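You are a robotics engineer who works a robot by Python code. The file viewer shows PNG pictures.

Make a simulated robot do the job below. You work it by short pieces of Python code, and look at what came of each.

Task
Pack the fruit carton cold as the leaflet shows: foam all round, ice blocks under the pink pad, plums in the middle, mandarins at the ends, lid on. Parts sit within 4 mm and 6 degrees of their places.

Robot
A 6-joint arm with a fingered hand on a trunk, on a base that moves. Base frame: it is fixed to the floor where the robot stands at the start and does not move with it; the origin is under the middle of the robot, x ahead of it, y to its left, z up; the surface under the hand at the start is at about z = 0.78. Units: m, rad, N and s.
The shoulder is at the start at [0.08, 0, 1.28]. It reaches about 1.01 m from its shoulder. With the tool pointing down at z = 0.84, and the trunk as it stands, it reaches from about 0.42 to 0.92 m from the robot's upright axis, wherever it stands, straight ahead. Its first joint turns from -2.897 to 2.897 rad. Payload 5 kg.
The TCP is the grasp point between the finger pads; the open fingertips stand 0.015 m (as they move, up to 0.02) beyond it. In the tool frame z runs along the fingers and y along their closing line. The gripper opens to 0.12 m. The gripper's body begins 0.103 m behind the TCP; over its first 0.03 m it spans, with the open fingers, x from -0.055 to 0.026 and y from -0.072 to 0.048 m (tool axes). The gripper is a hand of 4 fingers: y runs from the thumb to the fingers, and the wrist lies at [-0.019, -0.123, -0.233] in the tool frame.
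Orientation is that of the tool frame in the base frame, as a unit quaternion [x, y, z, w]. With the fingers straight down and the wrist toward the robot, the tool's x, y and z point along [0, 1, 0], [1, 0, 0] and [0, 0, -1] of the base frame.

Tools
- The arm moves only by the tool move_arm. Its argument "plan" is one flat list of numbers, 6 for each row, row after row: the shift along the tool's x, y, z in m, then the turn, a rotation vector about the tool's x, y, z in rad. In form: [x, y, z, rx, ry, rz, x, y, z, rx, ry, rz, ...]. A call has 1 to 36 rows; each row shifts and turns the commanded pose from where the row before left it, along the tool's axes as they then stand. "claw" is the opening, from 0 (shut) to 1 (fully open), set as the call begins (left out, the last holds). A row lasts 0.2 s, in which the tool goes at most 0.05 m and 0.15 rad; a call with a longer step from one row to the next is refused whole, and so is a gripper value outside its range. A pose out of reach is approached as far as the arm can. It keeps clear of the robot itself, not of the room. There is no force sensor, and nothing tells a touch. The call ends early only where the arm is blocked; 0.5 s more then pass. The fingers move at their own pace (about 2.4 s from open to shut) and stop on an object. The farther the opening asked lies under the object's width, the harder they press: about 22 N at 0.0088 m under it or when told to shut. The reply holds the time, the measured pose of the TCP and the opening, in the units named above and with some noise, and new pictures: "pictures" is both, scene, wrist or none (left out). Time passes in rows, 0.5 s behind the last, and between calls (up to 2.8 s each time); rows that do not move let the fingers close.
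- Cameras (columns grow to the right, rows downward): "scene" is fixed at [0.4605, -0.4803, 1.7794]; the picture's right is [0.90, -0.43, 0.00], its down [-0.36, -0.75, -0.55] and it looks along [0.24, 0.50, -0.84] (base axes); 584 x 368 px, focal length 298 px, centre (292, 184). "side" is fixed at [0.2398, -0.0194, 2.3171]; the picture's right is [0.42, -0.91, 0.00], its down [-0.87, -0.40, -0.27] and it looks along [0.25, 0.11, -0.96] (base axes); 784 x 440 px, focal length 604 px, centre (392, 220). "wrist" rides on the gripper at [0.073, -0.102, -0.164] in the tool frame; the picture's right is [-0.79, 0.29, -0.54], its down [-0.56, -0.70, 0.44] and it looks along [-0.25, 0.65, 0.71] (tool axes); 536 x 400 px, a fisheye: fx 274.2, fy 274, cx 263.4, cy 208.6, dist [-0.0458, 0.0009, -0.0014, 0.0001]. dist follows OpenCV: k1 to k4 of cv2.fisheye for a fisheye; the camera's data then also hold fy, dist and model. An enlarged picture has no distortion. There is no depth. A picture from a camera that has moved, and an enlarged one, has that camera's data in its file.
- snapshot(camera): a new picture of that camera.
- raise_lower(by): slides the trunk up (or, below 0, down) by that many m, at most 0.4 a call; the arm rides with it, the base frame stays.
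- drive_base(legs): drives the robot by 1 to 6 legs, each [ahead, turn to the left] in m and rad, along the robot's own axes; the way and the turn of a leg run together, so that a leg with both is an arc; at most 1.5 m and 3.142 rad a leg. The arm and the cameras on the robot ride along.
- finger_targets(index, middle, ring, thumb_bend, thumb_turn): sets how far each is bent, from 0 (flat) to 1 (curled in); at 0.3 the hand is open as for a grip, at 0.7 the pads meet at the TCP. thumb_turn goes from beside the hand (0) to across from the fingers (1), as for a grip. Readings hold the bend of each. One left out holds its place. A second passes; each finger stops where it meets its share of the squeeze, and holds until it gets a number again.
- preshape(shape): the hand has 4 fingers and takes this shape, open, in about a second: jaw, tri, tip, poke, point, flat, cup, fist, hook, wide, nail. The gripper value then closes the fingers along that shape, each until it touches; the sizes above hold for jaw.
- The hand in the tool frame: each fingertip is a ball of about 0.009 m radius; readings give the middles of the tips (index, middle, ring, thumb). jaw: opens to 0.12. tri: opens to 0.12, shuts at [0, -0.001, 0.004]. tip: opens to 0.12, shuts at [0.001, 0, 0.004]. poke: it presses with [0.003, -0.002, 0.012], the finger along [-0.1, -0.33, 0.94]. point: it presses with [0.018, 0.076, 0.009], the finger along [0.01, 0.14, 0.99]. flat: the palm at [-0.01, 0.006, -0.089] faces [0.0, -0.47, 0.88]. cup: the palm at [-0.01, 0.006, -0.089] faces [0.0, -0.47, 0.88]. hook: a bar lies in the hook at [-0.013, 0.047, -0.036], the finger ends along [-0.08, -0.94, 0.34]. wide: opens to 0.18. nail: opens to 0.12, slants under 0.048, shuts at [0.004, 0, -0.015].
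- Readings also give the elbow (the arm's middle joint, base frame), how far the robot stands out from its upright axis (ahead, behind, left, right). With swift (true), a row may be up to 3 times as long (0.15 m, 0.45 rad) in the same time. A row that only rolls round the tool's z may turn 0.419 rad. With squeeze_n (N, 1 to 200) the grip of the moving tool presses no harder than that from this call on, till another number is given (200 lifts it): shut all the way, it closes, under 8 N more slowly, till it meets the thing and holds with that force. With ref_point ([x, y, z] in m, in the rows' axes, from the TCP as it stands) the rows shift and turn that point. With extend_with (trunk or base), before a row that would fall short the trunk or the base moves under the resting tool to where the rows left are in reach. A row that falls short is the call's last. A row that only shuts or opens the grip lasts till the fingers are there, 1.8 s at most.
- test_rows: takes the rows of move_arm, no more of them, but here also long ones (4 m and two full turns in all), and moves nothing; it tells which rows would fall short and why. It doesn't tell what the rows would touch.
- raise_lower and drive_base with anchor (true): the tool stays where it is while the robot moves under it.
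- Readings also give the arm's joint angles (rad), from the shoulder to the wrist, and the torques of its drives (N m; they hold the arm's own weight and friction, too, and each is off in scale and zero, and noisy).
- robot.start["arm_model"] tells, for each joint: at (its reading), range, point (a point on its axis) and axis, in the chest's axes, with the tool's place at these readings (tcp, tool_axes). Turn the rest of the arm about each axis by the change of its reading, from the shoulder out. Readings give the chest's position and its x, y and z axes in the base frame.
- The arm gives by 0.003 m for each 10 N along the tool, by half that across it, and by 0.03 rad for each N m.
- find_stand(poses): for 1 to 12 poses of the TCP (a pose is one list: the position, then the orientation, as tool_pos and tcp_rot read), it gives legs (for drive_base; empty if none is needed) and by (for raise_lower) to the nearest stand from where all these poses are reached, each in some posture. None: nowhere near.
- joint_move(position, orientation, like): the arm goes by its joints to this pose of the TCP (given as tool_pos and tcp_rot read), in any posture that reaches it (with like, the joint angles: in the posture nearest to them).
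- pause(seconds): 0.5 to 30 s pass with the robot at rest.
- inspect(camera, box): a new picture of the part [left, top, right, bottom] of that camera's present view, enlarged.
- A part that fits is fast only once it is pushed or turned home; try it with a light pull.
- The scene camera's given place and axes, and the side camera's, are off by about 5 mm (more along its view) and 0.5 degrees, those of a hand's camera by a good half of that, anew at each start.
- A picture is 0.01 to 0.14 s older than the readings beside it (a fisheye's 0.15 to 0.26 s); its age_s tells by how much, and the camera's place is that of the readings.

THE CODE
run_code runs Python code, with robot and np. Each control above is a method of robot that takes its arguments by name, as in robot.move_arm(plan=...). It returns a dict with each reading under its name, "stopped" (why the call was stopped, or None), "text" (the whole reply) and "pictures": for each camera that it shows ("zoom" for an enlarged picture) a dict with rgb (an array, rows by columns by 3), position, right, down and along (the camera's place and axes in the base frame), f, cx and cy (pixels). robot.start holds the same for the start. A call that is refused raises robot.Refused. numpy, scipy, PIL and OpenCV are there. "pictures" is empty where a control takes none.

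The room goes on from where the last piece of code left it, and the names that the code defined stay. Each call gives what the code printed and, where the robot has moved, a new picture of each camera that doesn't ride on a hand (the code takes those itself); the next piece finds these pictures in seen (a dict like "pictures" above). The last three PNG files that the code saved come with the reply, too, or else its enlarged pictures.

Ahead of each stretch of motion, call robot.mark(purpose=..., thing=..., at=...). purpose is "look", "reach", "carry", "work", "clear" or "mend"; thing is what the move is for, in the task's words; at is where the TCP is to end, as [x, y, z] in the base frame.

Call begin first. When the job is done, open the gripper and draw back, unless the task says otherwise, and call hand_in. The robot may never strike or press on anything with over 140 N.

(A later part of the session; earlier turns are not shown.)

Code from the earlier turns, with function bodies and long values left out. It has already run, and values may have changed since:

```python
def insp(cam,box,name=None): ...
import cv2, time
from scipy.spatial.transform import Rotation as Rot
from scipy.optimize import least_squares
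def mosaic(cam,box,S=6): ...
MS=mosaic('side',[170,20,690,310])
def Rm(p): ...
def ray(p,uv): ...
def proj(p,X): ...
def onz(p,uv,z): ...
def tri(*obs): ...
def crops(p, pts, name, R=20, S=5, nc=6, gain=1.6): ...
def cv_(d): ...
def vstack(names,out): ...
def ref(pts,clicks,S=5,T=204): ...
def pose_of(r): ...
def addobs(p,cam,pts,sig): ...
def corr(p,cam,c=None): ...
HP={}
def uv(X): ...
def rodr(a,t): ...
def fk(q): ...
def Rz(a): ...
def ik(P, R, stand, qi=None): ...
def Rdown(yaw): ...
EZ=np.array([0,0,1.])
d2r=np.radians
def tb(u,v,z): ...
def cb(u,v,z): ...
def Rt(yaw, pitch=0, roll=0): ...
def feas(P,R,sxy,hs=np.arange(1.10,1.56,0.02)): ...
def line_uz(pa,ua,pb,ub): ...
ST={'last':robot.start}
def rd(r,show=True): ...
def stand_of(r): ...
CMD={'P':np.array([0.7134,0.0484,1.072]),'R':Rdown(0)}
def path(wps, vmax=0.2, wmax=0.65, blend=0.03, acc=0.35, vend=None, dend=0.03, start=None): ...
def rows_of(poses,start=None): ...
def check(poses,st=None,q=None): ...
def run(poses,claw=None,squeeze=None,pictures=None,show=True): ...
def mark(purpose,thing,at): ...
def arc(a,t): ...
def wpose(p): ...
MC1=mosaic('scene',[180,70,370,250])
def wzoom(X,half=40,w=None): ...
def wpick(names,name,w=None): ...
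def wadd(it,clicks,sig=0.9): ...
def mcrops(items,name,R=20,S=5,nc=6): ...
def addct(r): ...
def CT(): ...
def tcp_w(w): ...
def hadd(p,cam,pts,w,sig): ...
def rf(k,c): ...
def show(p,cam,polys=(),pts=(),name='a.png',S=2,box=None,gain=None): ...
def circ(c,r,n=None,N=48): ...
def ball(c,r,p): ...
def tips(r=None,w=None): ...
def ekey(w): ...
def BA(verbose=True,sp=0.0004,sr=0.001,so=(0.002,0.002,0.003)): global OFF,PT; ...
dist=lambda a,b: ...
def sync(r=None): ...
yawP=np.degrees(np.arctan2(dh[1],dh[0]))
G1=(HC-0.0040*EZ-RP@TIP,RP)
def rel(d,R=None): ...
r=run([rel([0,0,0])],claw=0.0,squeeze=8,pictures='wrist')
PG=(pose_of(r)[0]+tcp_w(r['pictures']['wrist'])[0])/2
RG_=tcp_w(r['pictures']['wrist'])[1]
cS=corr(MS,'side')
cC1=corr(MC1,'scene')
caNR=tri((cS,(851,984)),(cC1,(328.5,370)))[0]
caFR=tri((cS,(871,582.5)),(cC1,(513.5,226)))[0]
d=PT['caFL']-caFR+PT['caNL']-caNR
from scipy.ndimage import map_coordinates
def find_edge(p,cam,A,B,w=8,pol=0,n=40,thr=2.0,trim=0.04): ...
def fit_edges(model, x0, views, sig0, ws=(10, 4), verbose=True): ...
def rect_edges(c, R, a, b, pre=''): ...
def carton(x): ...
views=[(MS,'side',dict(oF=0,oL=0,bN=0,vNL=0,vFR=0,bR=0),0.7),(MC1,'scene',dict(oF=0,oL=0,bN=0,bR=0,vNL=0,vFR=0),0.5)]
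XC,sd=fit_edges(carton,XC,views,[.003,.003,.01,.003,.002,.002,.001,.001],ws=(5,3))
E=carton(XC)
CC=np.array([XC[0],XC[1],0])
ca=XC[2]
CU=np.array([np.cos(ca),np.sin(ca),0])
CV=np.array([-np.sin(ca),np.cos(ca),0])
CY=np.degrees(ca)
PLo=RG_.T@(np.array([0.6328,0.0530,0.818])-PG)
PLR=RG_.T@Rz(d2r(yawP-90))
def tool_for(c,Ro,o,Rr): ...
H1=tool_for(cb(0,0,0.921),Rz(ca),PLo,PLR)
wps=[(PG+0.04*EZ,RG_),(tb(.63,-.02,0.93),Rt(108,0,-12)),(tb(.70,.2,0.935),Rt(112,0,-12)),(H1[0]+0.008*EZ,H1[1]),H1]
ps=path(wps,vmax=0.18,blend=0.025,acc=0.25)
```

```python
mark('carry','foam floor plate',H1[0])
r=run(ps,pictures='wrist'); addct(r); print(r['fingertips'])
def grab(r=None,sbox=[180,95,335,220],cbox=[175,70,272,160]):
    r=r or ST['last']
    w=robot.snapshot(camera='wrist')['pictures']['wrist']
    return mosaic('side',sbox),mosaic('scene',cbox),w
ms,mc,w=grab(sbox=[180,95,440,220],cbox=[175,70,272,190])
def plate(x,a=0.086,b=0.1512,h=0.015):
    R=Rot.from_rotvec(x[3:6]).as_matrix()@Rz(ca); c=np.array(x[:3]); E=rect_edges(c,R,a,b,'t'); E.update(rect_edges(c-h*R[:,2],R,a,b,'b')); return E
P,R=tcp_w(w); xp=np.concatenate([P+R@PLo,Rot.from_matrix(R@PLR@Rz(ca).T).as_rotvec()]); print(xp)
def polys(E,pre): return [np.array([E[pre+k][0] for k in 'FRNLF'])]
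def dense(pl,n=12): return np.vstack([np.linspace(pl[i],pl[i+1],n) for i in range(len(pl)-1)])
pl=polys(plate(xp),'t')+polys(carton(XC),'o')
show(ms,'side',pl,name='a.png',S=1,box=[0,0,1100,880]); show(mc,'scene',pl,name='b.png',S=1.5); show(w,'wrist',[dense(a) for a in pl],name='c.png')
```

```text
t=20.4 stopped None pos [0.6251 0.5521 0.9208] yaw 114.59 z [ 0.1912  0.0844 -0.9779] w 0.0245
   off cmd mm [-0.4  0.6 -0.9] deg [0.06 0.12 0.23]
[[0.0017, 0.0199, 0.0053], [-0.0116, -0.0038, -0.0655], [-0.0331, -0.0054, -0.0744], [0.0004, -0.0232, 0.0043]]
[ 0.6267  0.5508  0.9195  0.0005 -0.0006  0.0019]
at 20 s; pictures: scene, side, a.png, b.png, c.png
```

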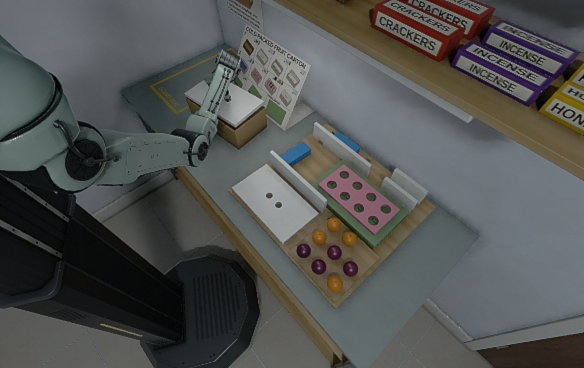

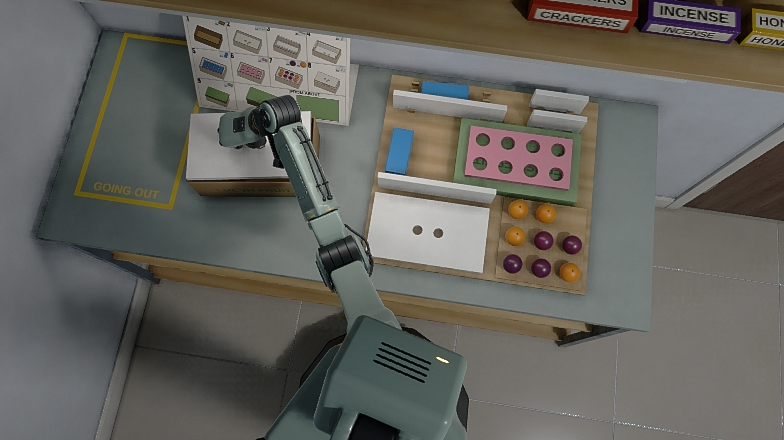

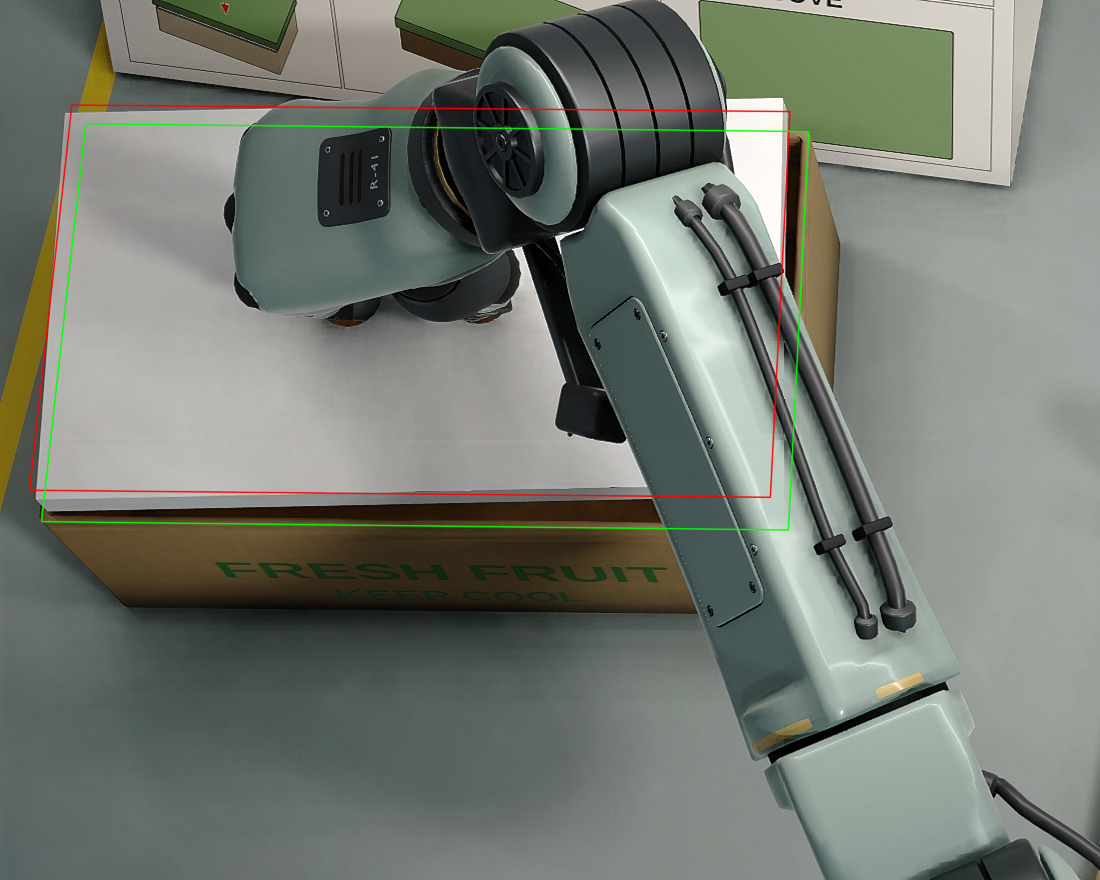

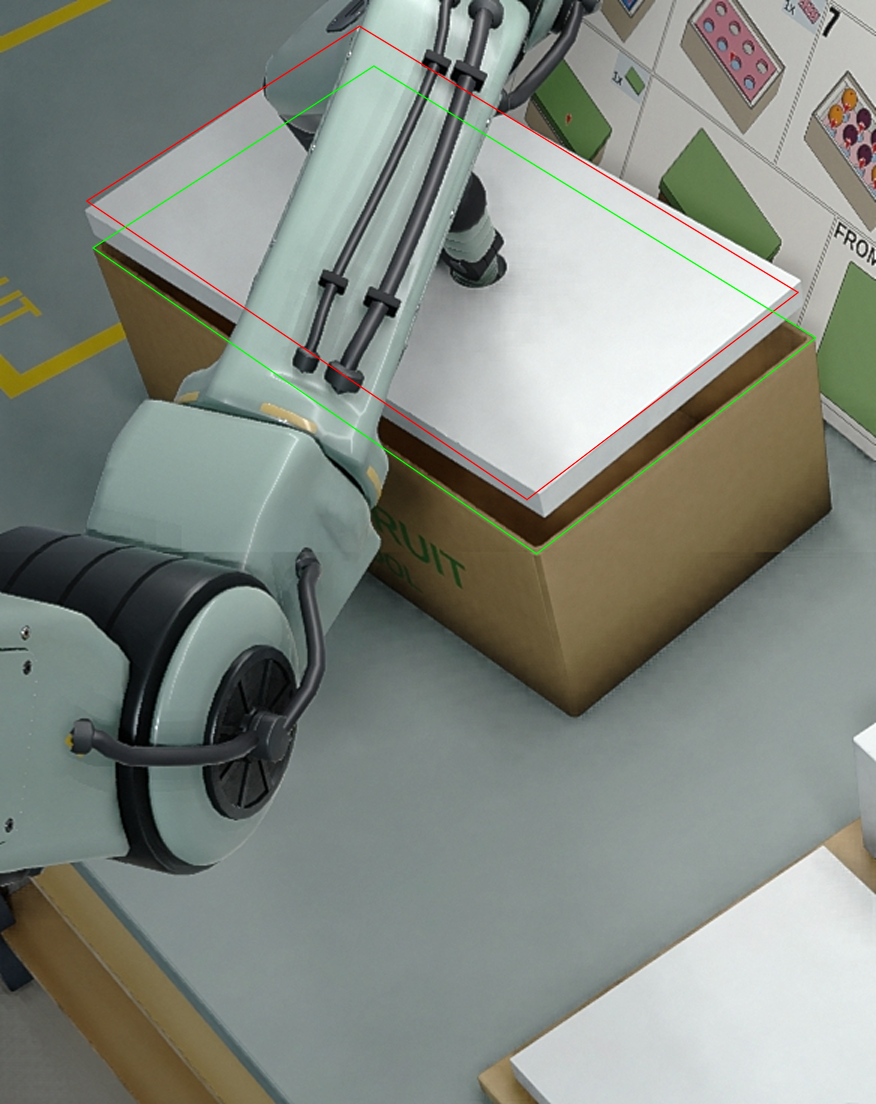

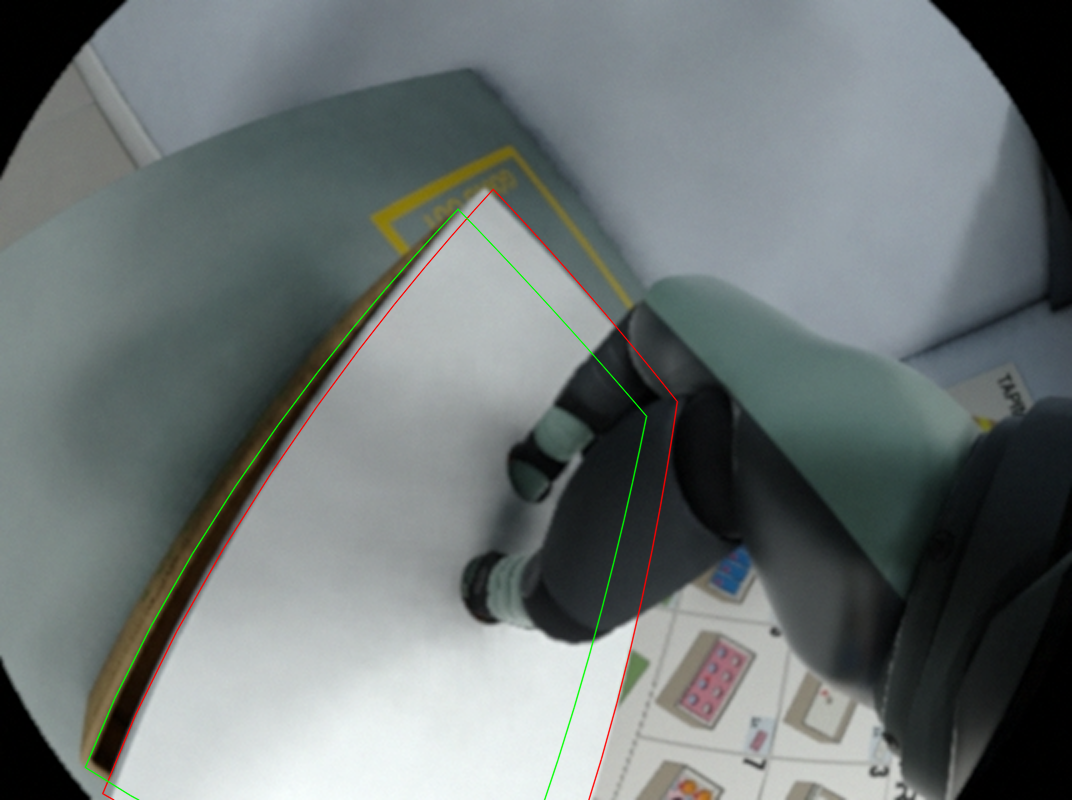

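```python
x0=xp.copy(); x0[5]+=d2r(1.5)
views=[(ms,'side',dict(tF=0,tL=0,tR=0,bN=0),0.6),(mc,'scene',dict(tF=0,tL=0,bR=0,bN=0,tR=0,tN=0),0.5)]
xf,sd=fit_edges(plate,x0,views,[.004,.004,.004,.05,.05,.05],ws=(8,4,3)); print(xf,sd,np.degrees(xf[3:]))
print('in carton axes mm',1000*((xf[:3]-CC)@CU),1000*((xf[:3]-CC)@CV),'tilts deg',np.degrees(xf[3:]@CU),np.degrees(xf[3:]@CV))
pl=polys(plate(xf),'t')+polys(plate(xf),'b')
show(ms,'side',pl,name='a.png',S=1.5,box=[0,50,900,650]); show(mc,'scene',pl,name='b.png',S=2,box=[0,0,584,420])
P,R=tcp_w(w); it={}
for k in 'abcd': it['s'+k]=(ms,tuple(proj(corr(ms,'side'),P+R@HP[k])))
Ef=plate(xf); z=wzoom(Ef['tL'][0],w=w); it['NL']=(z,tuple(proj(corr(z,'wrist'),Ef['tL'][0])))
IT2=it; mcrops(it,'c.png')
```

```text
si:tF(n15 0.2/0.3) si:tL(n40 1.4/0.2) si:tR(n25 3.0/0.4) si:bN(n35 -0.6/0.3) sc:tF(n29 -0.5/0.4) sc:tL(n28 -0.4/0.1) sc:bR(n40 -0.5/0.1) sc:bN(n29 0.3/0.3) sc:tR(n40 0.1/0.0) sc:tN(n31 0.4/0.4)
[ 0.6274  0.5503  0.9207 -0.0026 -0.0119  0.0305] [0.0001 0.0002 0.0003 0.001  0.0013 0.0008] [-0.1514 -0.6838  1.7468]
in carton axes mm 0.16169105775760814 -0.4874656447320742 tilts deg -0.41933023201747754 -0.5610072412515986
at 20 s; pictures: a.png, b.png, c.png
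```

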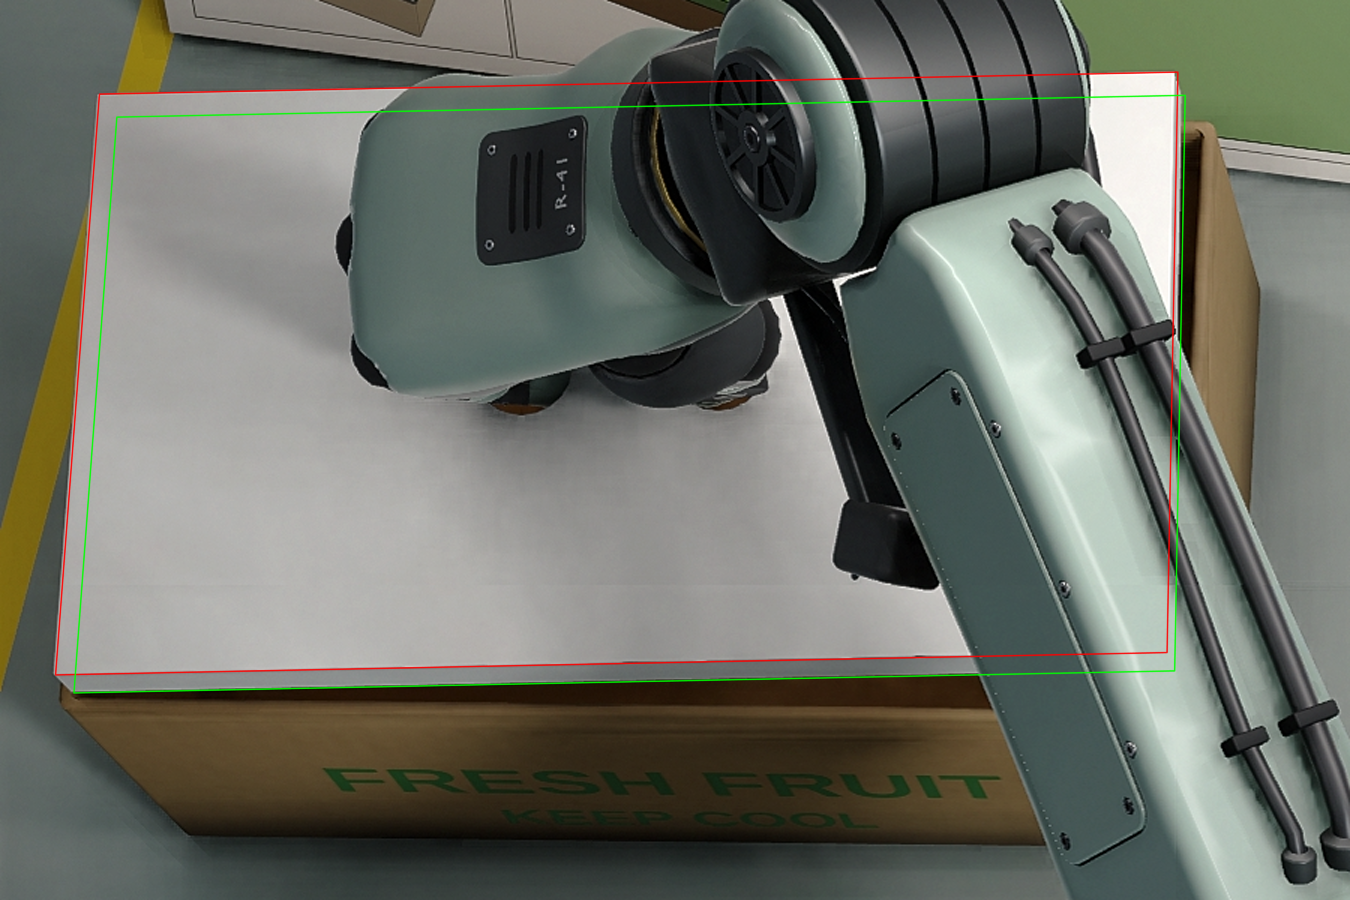

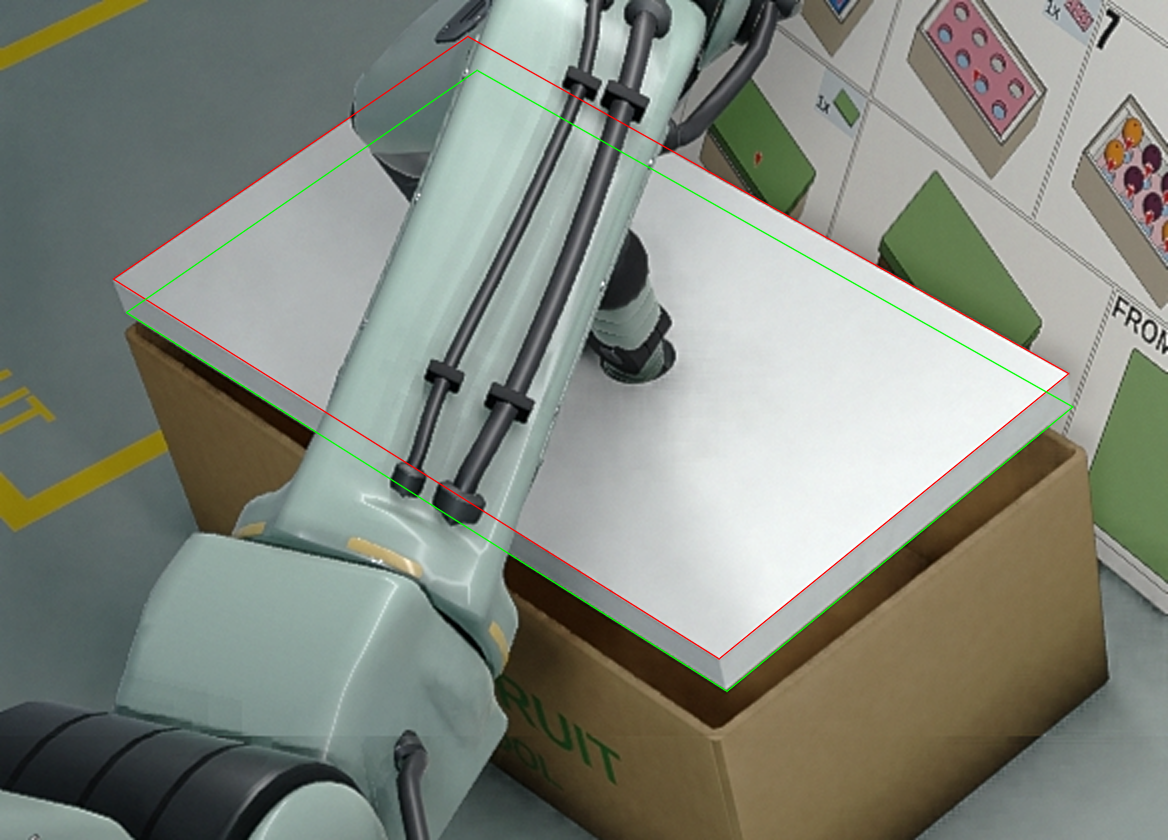

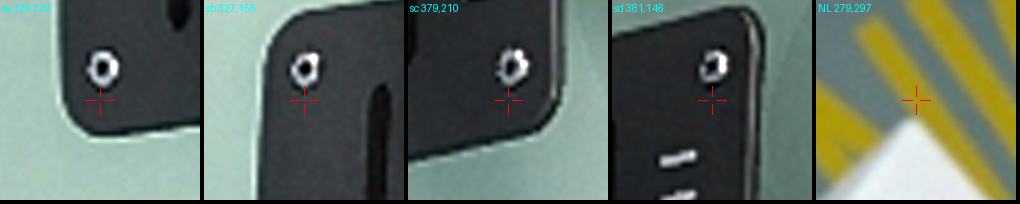

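```python
hadd(ms,'side',{k:rf('s'+k,c) for k,c in dict(a=(102,67),b=(305,68),c=(511,66),d=(713,66)).items()},w,0.7)
addobs(IT2['NL'][0],'wrist',dict(hNL=rf('NL',(914,116))),1.2)
for p_,cam in ((ms,'side'),(mc,'scene')): addobs(p_,cam,dict(hNL=tuple(proj(corr(p_,cam),Ef['tL'][0])+(np.array([-1.0,0]) if cam=='side' else 0))),0.7)
BA(sp=0.0006,sr=0.0015)
cviews=[(MS,'side',dict(oF=0,oL=0,bN=0,vNL=0,vFR=0,bR=0),0.7),(MC1,'scene',dict(oF=0,oL=0,bN=0,bR=0,vNL=0,vFR=0),0.5)]
def set_carton(x):
    global XC,CC,ca,CU,CV,CY
    XC=np.array(x); CC=np.array([x[0],x[1],0]); ca=x[2]; CU=np.array([np.cos(ca),np.sin(ca),0]); CV=np.array([-np.sin(ca),np.cos(ca),0]); CY=np.degrees(ca)
x,sd=fit_edges(carton,XC,cviews,[.003,.003,.01,.003,.002,.002,.001,.002],ws=(9,4,3)); set_carton(x); print(XC,CY)
views=[(ms,'side',dict(tF=0,tL=0,bN=0),0.6),(mc,'scene',dict(tF=0,tL=0,bR=0,bN=0,tR=0,tN=0),0.5)]
xf,sd=fit_edges(plate,xf,views,[.004,.004,.004,.05,.05,.05],ws=(8,4,3))
def rep(xf): print('centre in carton axes mm %.1f %.1f z %.4f'%(1000*((xf[:3]-CC)@CU),1000*((xf[:3]-CC)@CV),xf[2]),'tilts about far/left axis, yaw (deg) %.2f %.2f %.2f'%(np.degrees(xf[3:6]@CU),np.degrees(xf[3:6]@CV),np.degrees(xf[5])))
rep(xf)
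```

```text
rms 0.6749096271923486
{'side': array([ 0.0051,  0.0011,  0.0053, -0.0027,  0.0031,  0.0059]), 'scene': array([ 0.0013, -0.0002,  0.011 ,  0.0006,  0.0052,  0.0043]), 'wrist': array([ 0.0027,  0.0016, -0.0036,  0.0022, -0.0008,  0.0029])}
off [ 0.0011 -0.0012  0.002 ] [0.0011 0.0015 0.0018]
eps [[ 0.1  0.3  0.  -0.4  0.7  1.1]
 [-0.  -0.5 -0.5  0.9 -1.3 -0.4]
 [-0.7 -0.   0.   0.1 -1.4 -4.3]
 [ 0.5  0.2  0.5 -1.3  0.8  2.5]]
sd h1 [0.0009 0.0013 0.0016] caNL [0.0011 0.0016 0.0017]
[('side', 'trNR', array([-0.8,  4.3])), ('side', 'frNL', array([-0.7, -3.1])), ('side', 'iaNL', array([ 0.6, -3.2])), ('scene', 'iaNL', array([-2.7,  1.4]))]
si:oF(n39 0.5/0.6) si:oL(n40 1.0/0.2) si:bN(n40 0.1/0.2) si:vNL(n37 0.9/0.6) si:vFR(n40 -0.0/0.1) si:bR(n40 0.9/0.2) sc:oF(n39 0.1/0.4) sc:oL(n40 -0.7/0.2) sc:bN(n40 0.1/0.1) sc:bR(n40 -0.3/0.1) sc:vNL(n40 -0.3/0.1) sc:vFR(n37 -0.7/0.4)
[0.6255 0.5494 0.4266 0.8927 0.0901 0.1549 0.003  0.7786] 24.44315072722321
si:tF(n16 -0.1/0.3) si:tL(n40 -0.2/0.3) si:bN(n34 -0.4/0.2) sc:tF(n28 -0.1/0.2) sc:tL(n28 0.1/0.1) sc:bR(n40 -0.4/0.1) sc:bN(n29 0.1/0.2) sc:tR(n40 0.3/0.1) sc:tN(n30 0.3/0.3)
centre in carton axes mm 0.7 0.5 z 0.9208 tilts about far/left axis, yaw (deg) -0.61 -0.47 1.71
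at 20 s; pictures: none, as the robot has not moved
```

```python
def corrected(xf,c_to,rv_to=np.zeros(3)):
    D=Rot.from_rotvec(rv_to).as_matrix()@Rot.from_rotvec(xf[3:6]).as_matrix().T
    return (np.array(c_to)+D@(CMD['P']-xf[:3]),D@CMD['R'])
g1=corrected(xf,cb(0,0,0.9125)); g2=corrected(xf,cb(0,0,0.900))
mark('carry','foam floor plate',g2[0])
ps=path([g1,g2],vmax=0.03,wmax=0.08,blend=0.003); ps.append(ps[-1]); check(ps)
r=run(ps,pictures='wrist'); addct(r); print(r['fingertips'],r['joint torques'])
ms,mc,w=grab(sbox=[185,100,315,240],cbox=[175,70,272,190])
views=[(ms,'side',dict(tF=0,tL=0,tN=0),0.6),(mc,'scene',dict(tF=0,tL=0,tR=0,tN=0),0.5)]
xf,sd=fit_edges(plate,np.concatenate([cb(0,0,0.900),np.zeros(3)]),views,[.004,.004,.004,.05,.05,.05],ws=(5,3)); rep(xf)
pl=polys(plate(xf),'t')+polys(carton(XC),'o')
show(ms,'side',pl,name='a.png',S=1.5,box=[0,50,900,650]); show(mc,'scene',pl,name='b.png',S=2,box=[0,0,584,500])
```

```text
rows 6 max err 0.0000 min elbow bend 1.18 min j6 -1.40 elbow z min 1.09 max dq 0.01
t=21.9 stopped None pos [0.626  0.5525 0.9002] yaw 112.77 z [ 0.1822  0.0833 -0.9797] w 0.025
   off cmd mm [ 0.9  1.7 -0.7] deg [-0.01  0.11  0.12]
[[0.001, 0.02, 0.0053], [-0.0107, -0.0036, -0.0662], [-0.0333, -0.0065, -0.0746], [0.0003, -0.0242, 0.0033]] [0.38, 19.44, -1.51, 9.2, 1.44, 0.6, 0.13]
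si:tF(n5 -1.6/0.9) si:tN(n17 -0.8/0.8) sc:tF(n16 0.8/0.7) sc:tR(n40 -0.0/0.4) sc:tN(n25 0.8/0.8)
centre in carton axes mm 0.1 -3.7 z 0.8977 tilts about far/left axis, yaw (deg) 0.29 -2.85 -0.57
at 22 s; pictures: scene, side, a.png, b.png
```

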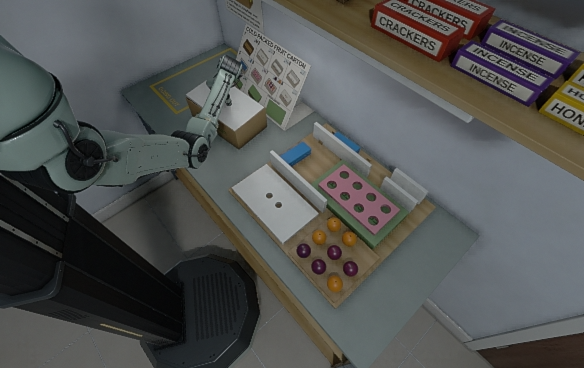

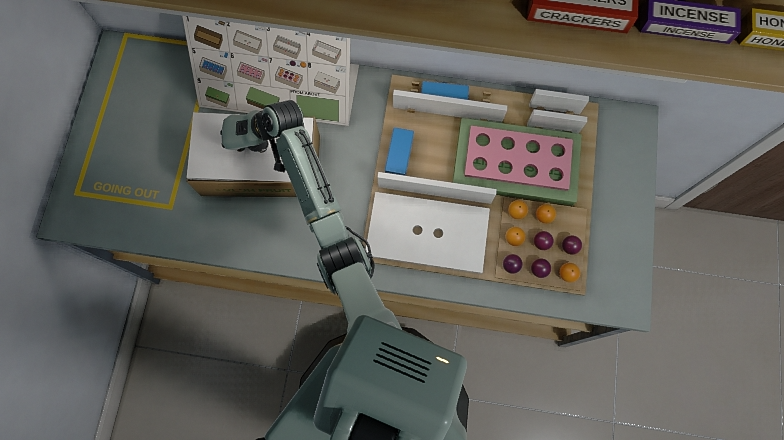

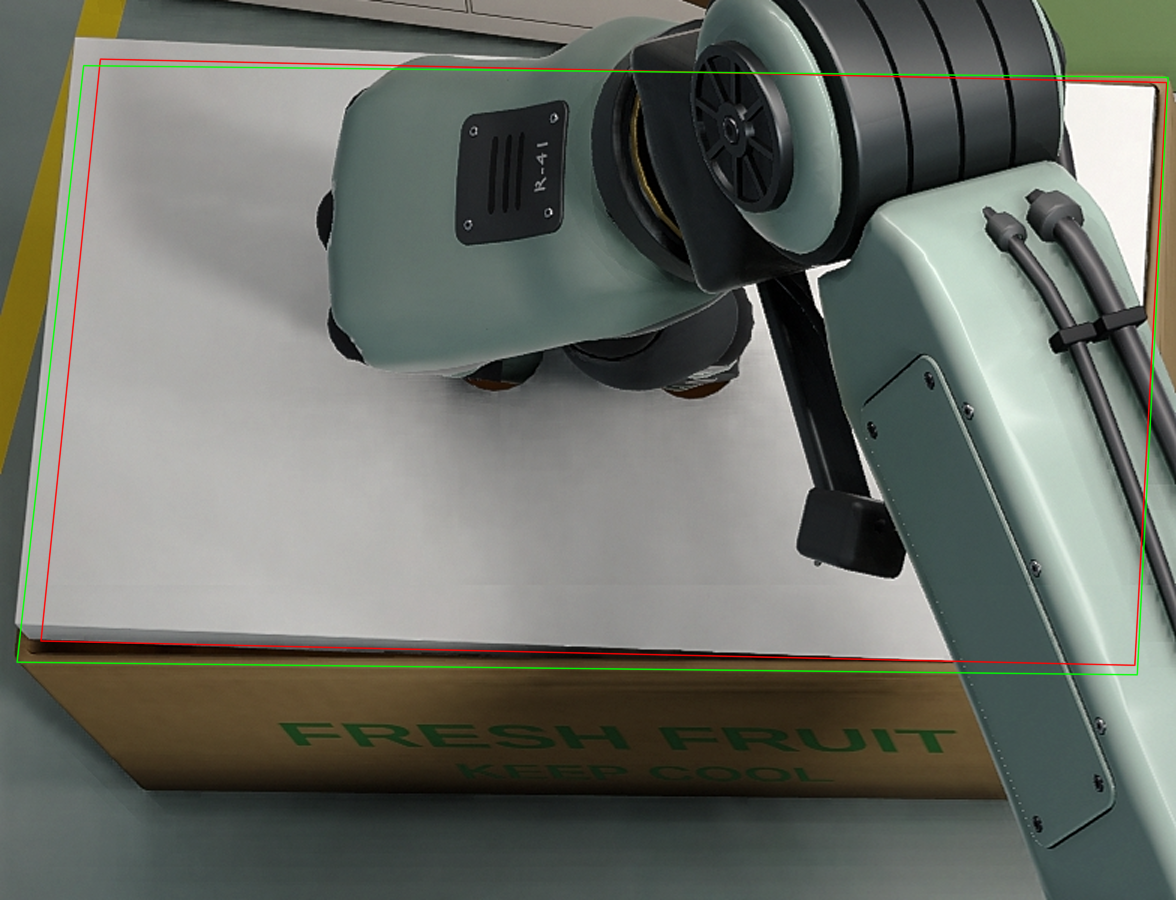

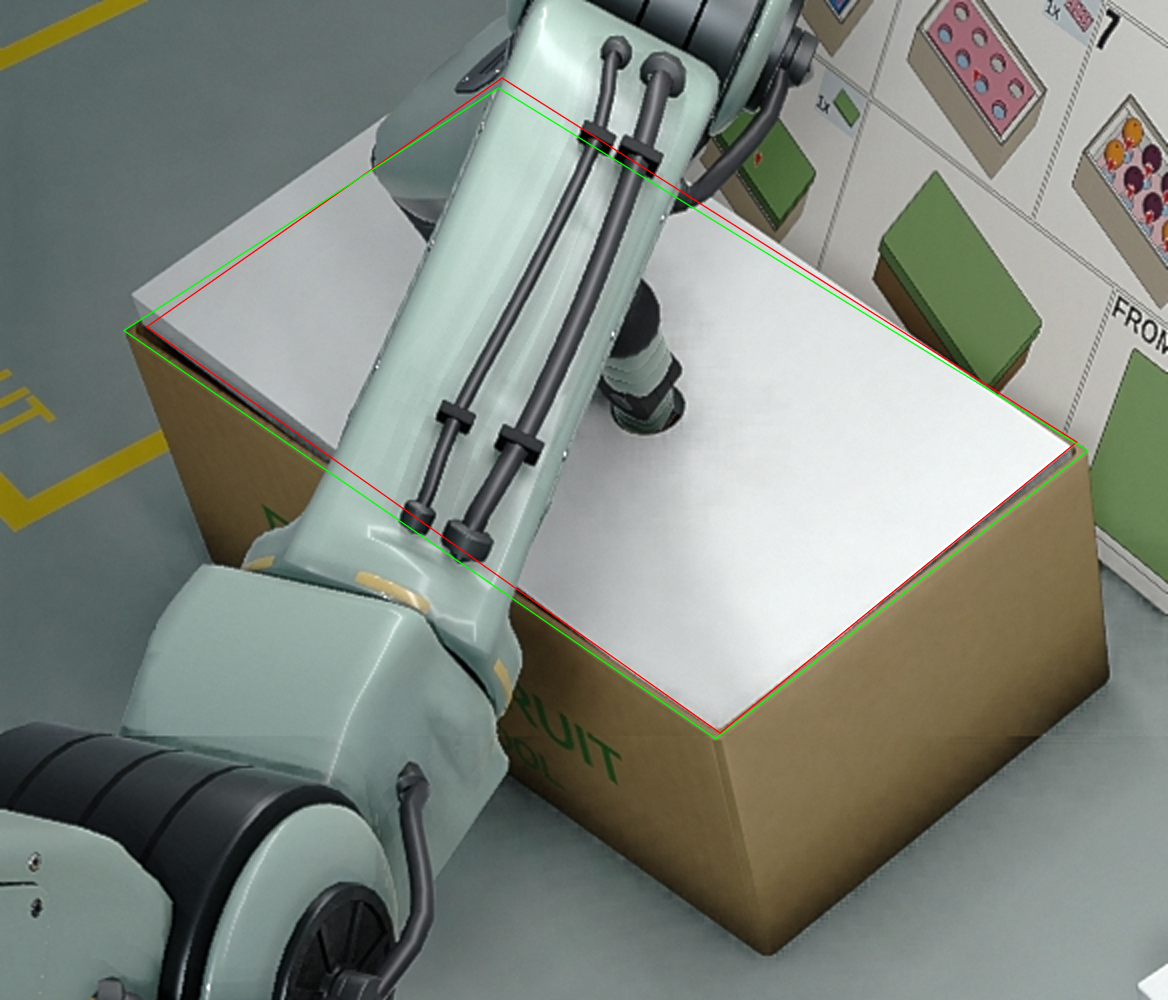

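```python
x0=np.concatenate([cb(0.001,0.001,0.900),d2r(3)*CU-d2r(1.5)*CV])
views=[(ms,'side',dict(tF=0,tL=0,tR=0),0.6),(mc,'scene',dict(tF=0,tL=0,tR=0,tN=0),0.5)]
xf,sd=fit_edges(plate,x0,views,[.004,.004,.004,.05,.05,.05],ws=(12,6,3)); rep(xf); print(sd)
def inC(X): return np.array([1000*((X-CC)@CU),1000*((X-CC)@CV),1000*X[2]])
E=plate(xf)
for k,n in (('FL','F'),('FR','R'),('NR','N'),('NL','L')): print(k,'bottom',np.round(inC(E['b'+n][0]),1))
pl=polys(plate(xf),'t')+polys(plate(xf),'b')
show(ms,'side',pl,name='a.png',S=1.5,box=[0,0,900,650])
z=wzoom(E['bL'][0],w=w); show(z,'wrist',pl+polys(carton(XC),'o'),name='b.png',S=1.5)
z=wzoom(E['bN'][0]+0.02*CV,w=w); show(z,'wrist',[dense(a) for a in pl+polys(carton(XC),'o')],name='c.png',S=1.5)
```

```text
si:tF(n21 0.2/0.3) si:tL(n40 -0.4/0.2) si:tR(n24 -0.3/0.5) sc:tF(n27 -0.1/0.3) sc:tL(n31 0.2/0.2) sc:tR(n40 -0.0/0.5) sc:tN(n29 0.1/0.4)
centre in carton axes mm 0.6 -0.1 z 0.9018 tilts about far/left axis, yaw (deg) 3.68 -3.01 -0.54
[0.0001 0.0002 0.0002 0.0013 0.0019 0.0009]
FL bottom [ 88.5 150.8 901.1]
FR bottom [  86.1 -151.   881.6]
NR bottom [ -85.7 -149.1  872.6]
NL bottom [-83.3 152.7 892.1]
at 22 s; pictures: a.png, b.png, c.png
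```

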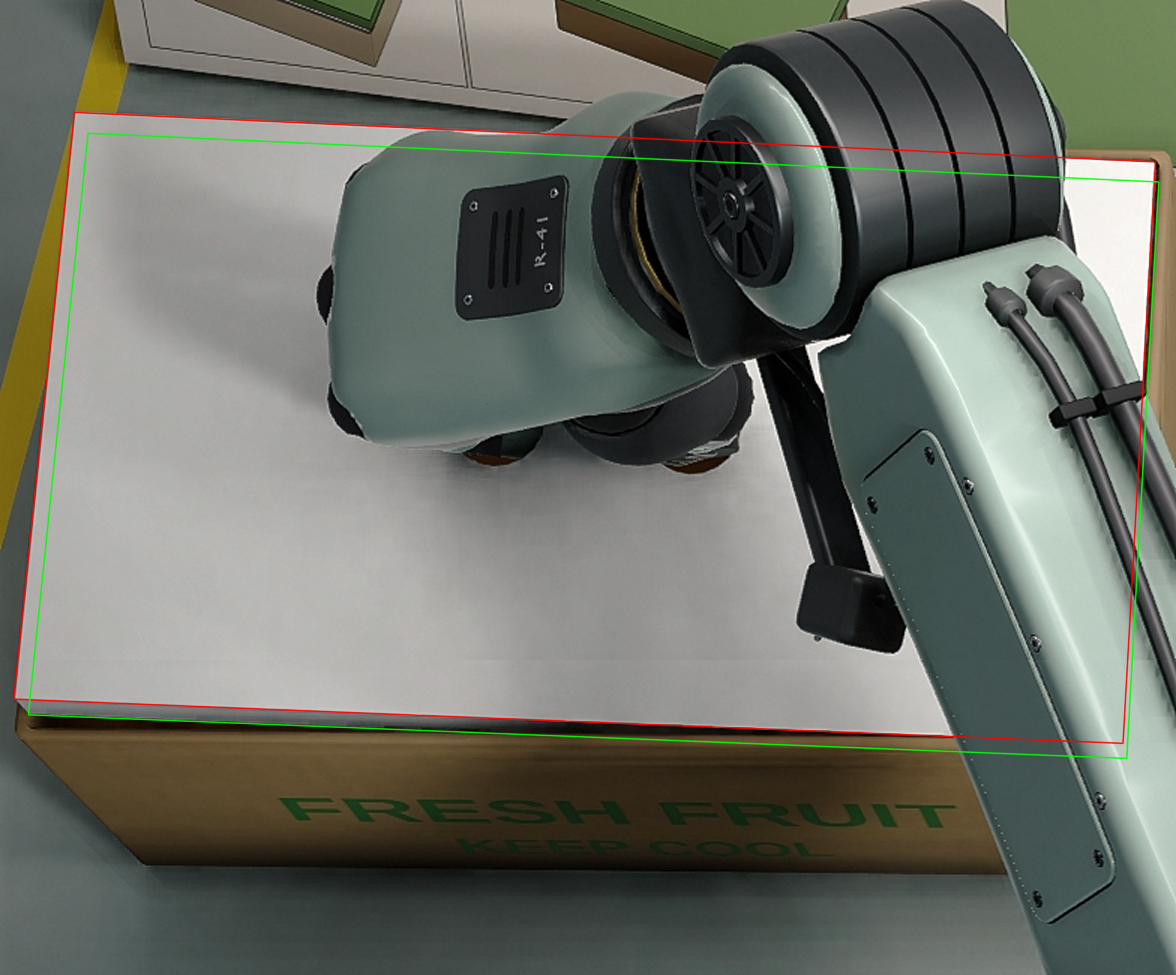

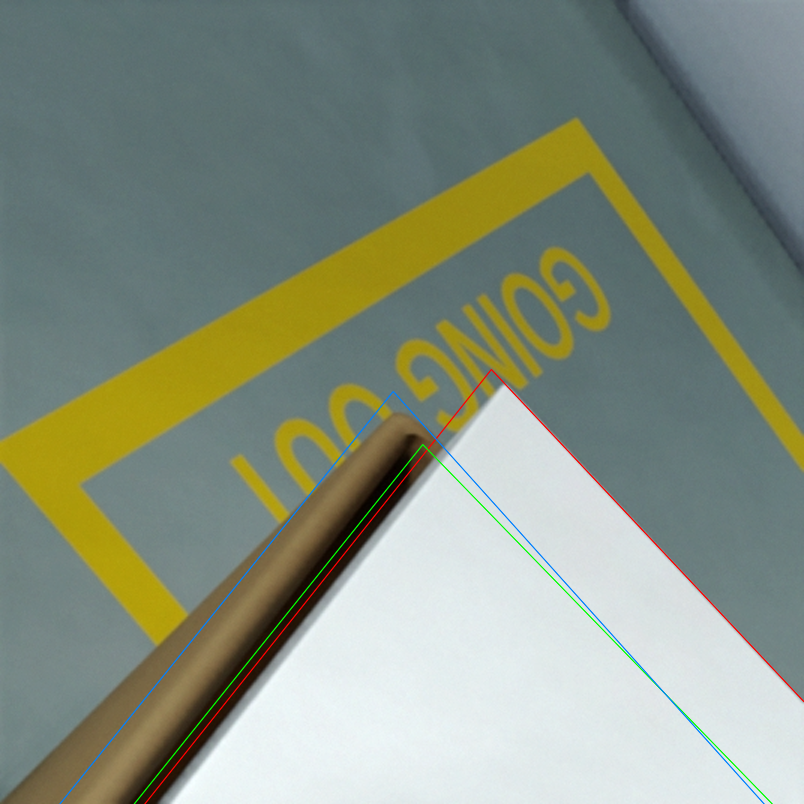

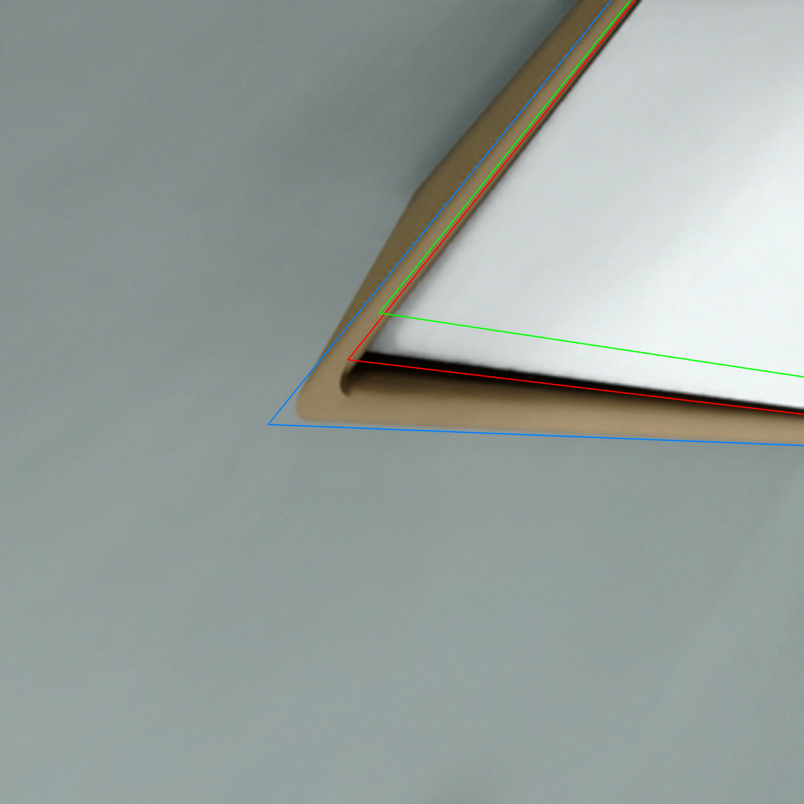

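```python
print(dist('plNL','plNR'),dist('plFL','plFR'),dist('plNL','plFL'),dist('plNR','plFR'),dist('h1','h2'),dist('w1FL','w1FR'),dist('s1FL','s1FR'),dist('w1FL','w1NL'))
cv2s=[(MS,'side',dict(oF=0,oL=0,bN=0,vNL=0,vFR=0,bR=0,iN=0,iR=0),0.7),(MC1,'scene',dict(oF=0,oL=0,bN=0,bR=0,vNL=0,vFR=0,iN=0,iR=0),0.5)]
x,sd=fit_edges(carton,XC,cv2s,[.003,.003,.01,.003,.002,.002,.002,.002],ws=(3,2)); print(x*1000)
def carton3(x): return carton([x[0],x[1],x[2],*XC[3:]])
x,sd=fit_edges(carton3,XC[:3],[(ms,'side',dict(bN=0,vNL=0),0.7),(mc,'scene',dict(bN=0,bR=0,vNL=0,vFR=0),0.5)],[.003,.003,.02],ws=(5,3)); print((x-XC[:3])*1000)
```

```text
301.9 302.2 172.0 171.8 54.2 301.7 139.8 14.5
si:oF(n39 0.5/0.6) si:oL(n40 0.9/0.2) si:bN(n40 0.2/0.2) si:vNL(n37 1.1/0.6) si:vFR(n39 0.0/0.1) si:bR(n40 1.1/0.2) si:iN(n40 -0.2/0.3) si:iR(n40 -0.3/0.4) sc:oF(n39 0.2/0.4) sc:oL(n39 -0.4/0.1) sc:bN(n40 0.1/0.1) sc:bR(n40 -0.4/0.1) sc:vNL(n40 -0.2/0.1) sc:vFR(n37 -0.8/0.4) sc:iN(n40 0.2/0.1) sc:iR(n40 0.2/0.1)
[625.5262 549.5443 426.6055 892.315   90.1831 154.8982   2.4967 778.4072]
si:bN(n34 0.2/0.3) si:vNL(n40 1.0/0.7) sc:bN(n18 -0.1/0.1) sc:bR(n40 -0.2/0.1) sc:vNL(n40 -0.3/0.0) sc:vFR(n38 -0.4/0.5)
[ 0.1816  0.1136 -0.6299]
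at 22 s; pictures: none, as the robot has not moved
```

```python
D=Rz(d2r(0.55)); c=xf[:3]
g1=(c+D@(CMD['P']-c)-0.0016*CV-0.0012*CU+0.0015*EZ,D@CMD['R']); g2=(g1[0]-0.022*EZ,g1[1])
mark('mend','foam floor plate',g2[0])
ps=[g1,g1]+path([g2],vmax=0.03,start=g1); check(ps)
r=run(ps,pictures='wrist'); addct(r); print(r['fingertips'],r['joint torques'])
ms,mc,w=grab(sbox=[185,100,315,240],cbox=[175,70,272,190])
x0=xf.copy(); x0[2]-=0.0205; x0[5]=0
pl=polys(plate(x0),'t')+polys(carton(XC),'o')
show(ms,'side',pl,name='a.png',S=1.5,box=[0,50,900,650]); show(mc,'scene',pl,name='b.png',S=1.5,box=[0,0,584,500]); show(w,'wrist',name='c.png',S=1.5)
```

```text
rows 6 max err 0.0000 min elbow bend 1.14 min j6 -1.37 elbow z min 1.09 max dq 0.01
t=23.4 stopped None pos [0.6248 0.5489 0.8816] yaw 113.35 z [ 0.1799  0.0839 -0.9801] w 0.0252
   off cmd mm [0.1 0.  1.2] deg [-0.09  0.2   0.16]
[[0.001, 0.02, 0.0053], [-0.0107, -0.0036, -0.0662], [-0.0333, -0.0065, -0.0746], [0.0008, -0.0234, 0.0037]] [0.4, 19.67, -1.38, 9.46, 1.75, 0.58, 0.08]
at 23 s; pictures: scene, side, a.png, b.png, c.png
```

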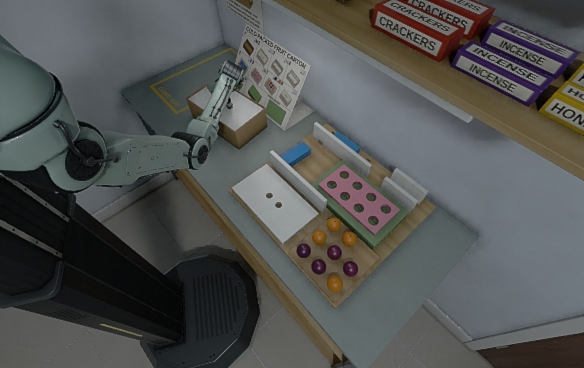

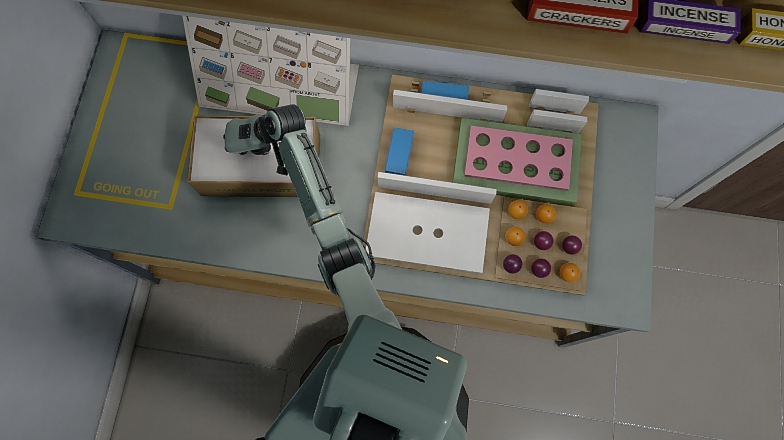

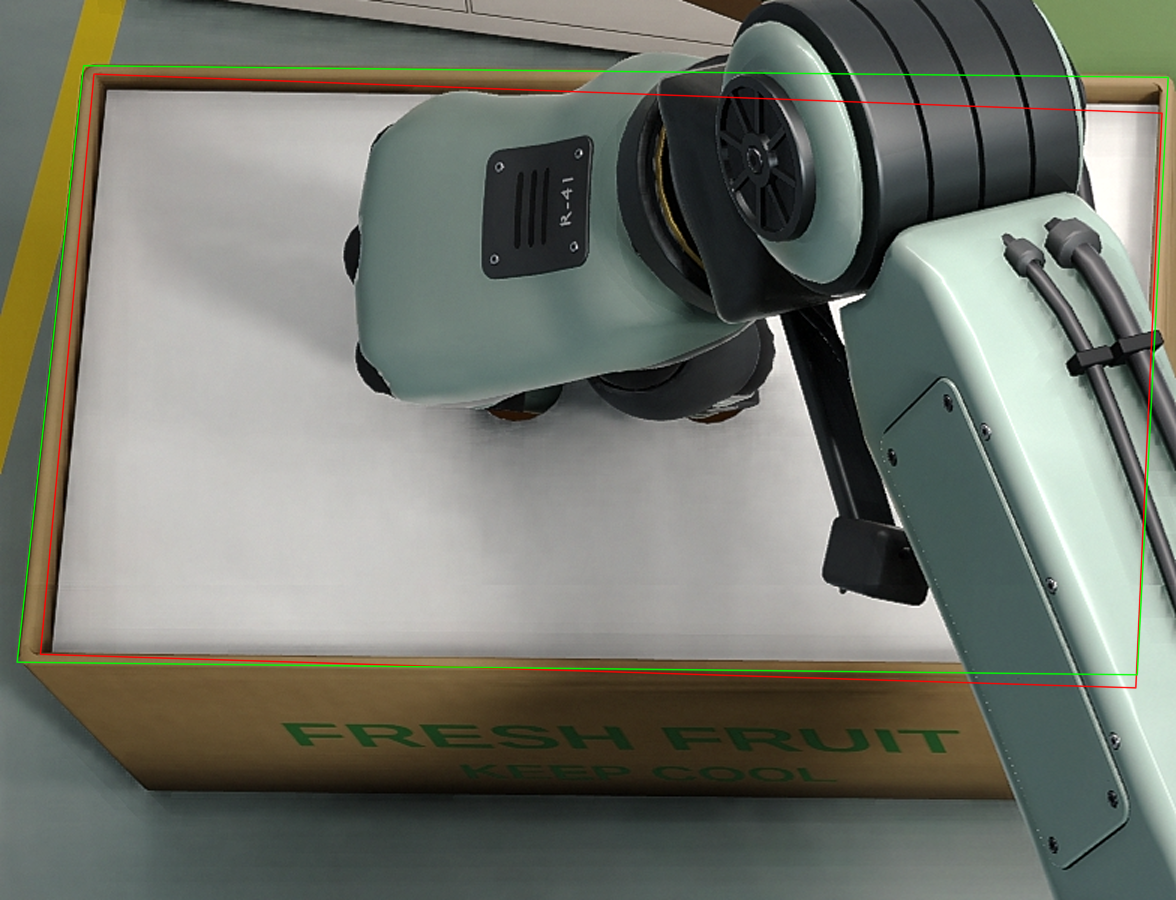

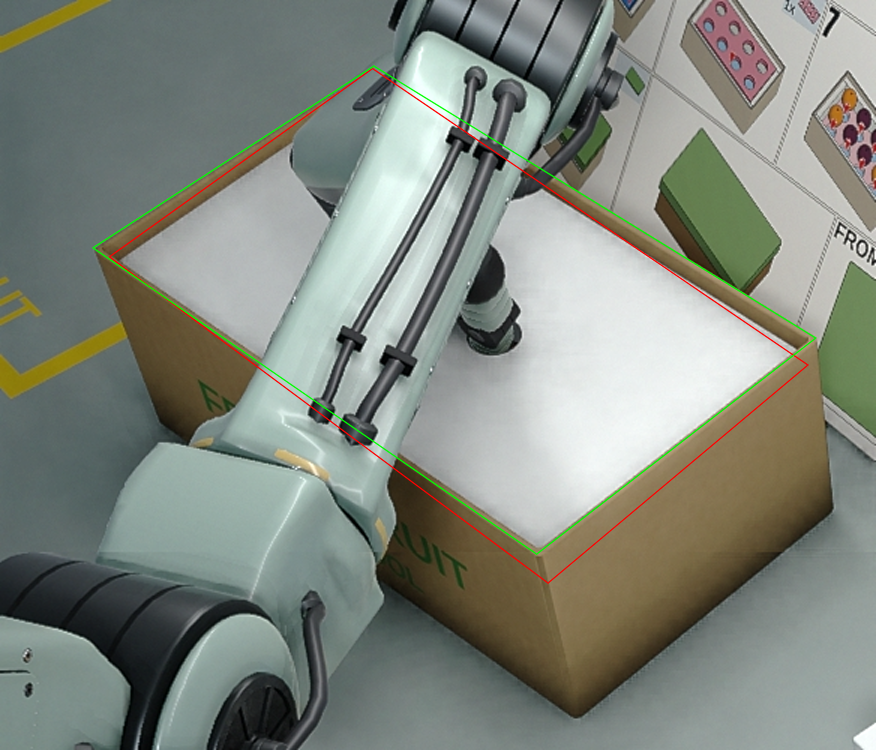

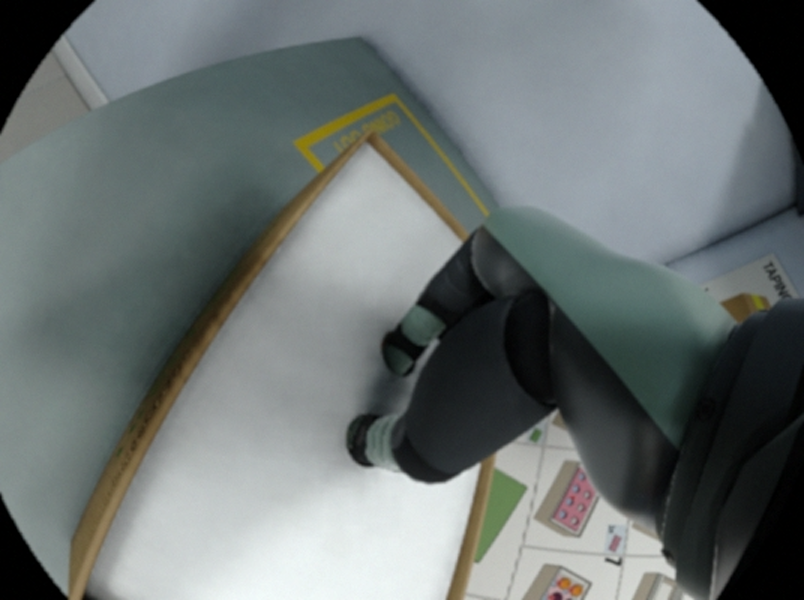

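```python
g=rel(-0.0835*EZ+0.0004*CV)
mark('carry','foam floor plate',g[0])
ps=path([g],vmax=0.06,vend=0.025,dend=0.01); check(ps)
r=run(ps,pictures='wrist'); addct(r); print(r['fingertips'],r['joint torques'])
ms,mc,w=grab(sbox=[185,100,315,240],cbox=[175,70,272,190])
x0=np.concatenate([cb(0,0,0.7978),np.zeros(3)])
pl=polys(plate(x0),'t')+polys(carton(XC),'o')
show(ms,'side',pl,name='a.png',S=1.5,box=[0,50,900,650]); show(mc,'scene',pl,name='b.png',S=1.5,box=[0,0,584,500]); show(w,'wrist',[dense(a) for a in pl],name='c.png',S=1.5)
```

```text
rows 9 max err 0.0000 min elbow bend 0.86 min j6 -1.30 elbow z min 1.09 max dq 0.04
t=25.7 stopped None pos [0.6245 0.5514 0.7997] yaw 113.35 z [ 0.1818  0.0843 -0.9797] w 0.0259
   off cmd mm [-0.   2.2  2.8] deg [-0.07  0.09  0.16]
[[0.001, 0.02, 0.0053], [-0.0107, -0.0036, -0.0662], [-0.0333, -0.0065, -0.0746], [0.0008, -0.0228, 0.0027]] [0.06, 17.13, -1.13, 7.3, 1.01, 0.27, 0.14]
at 26 s; pictures: scene, side, a.png, b.png, c.png
```

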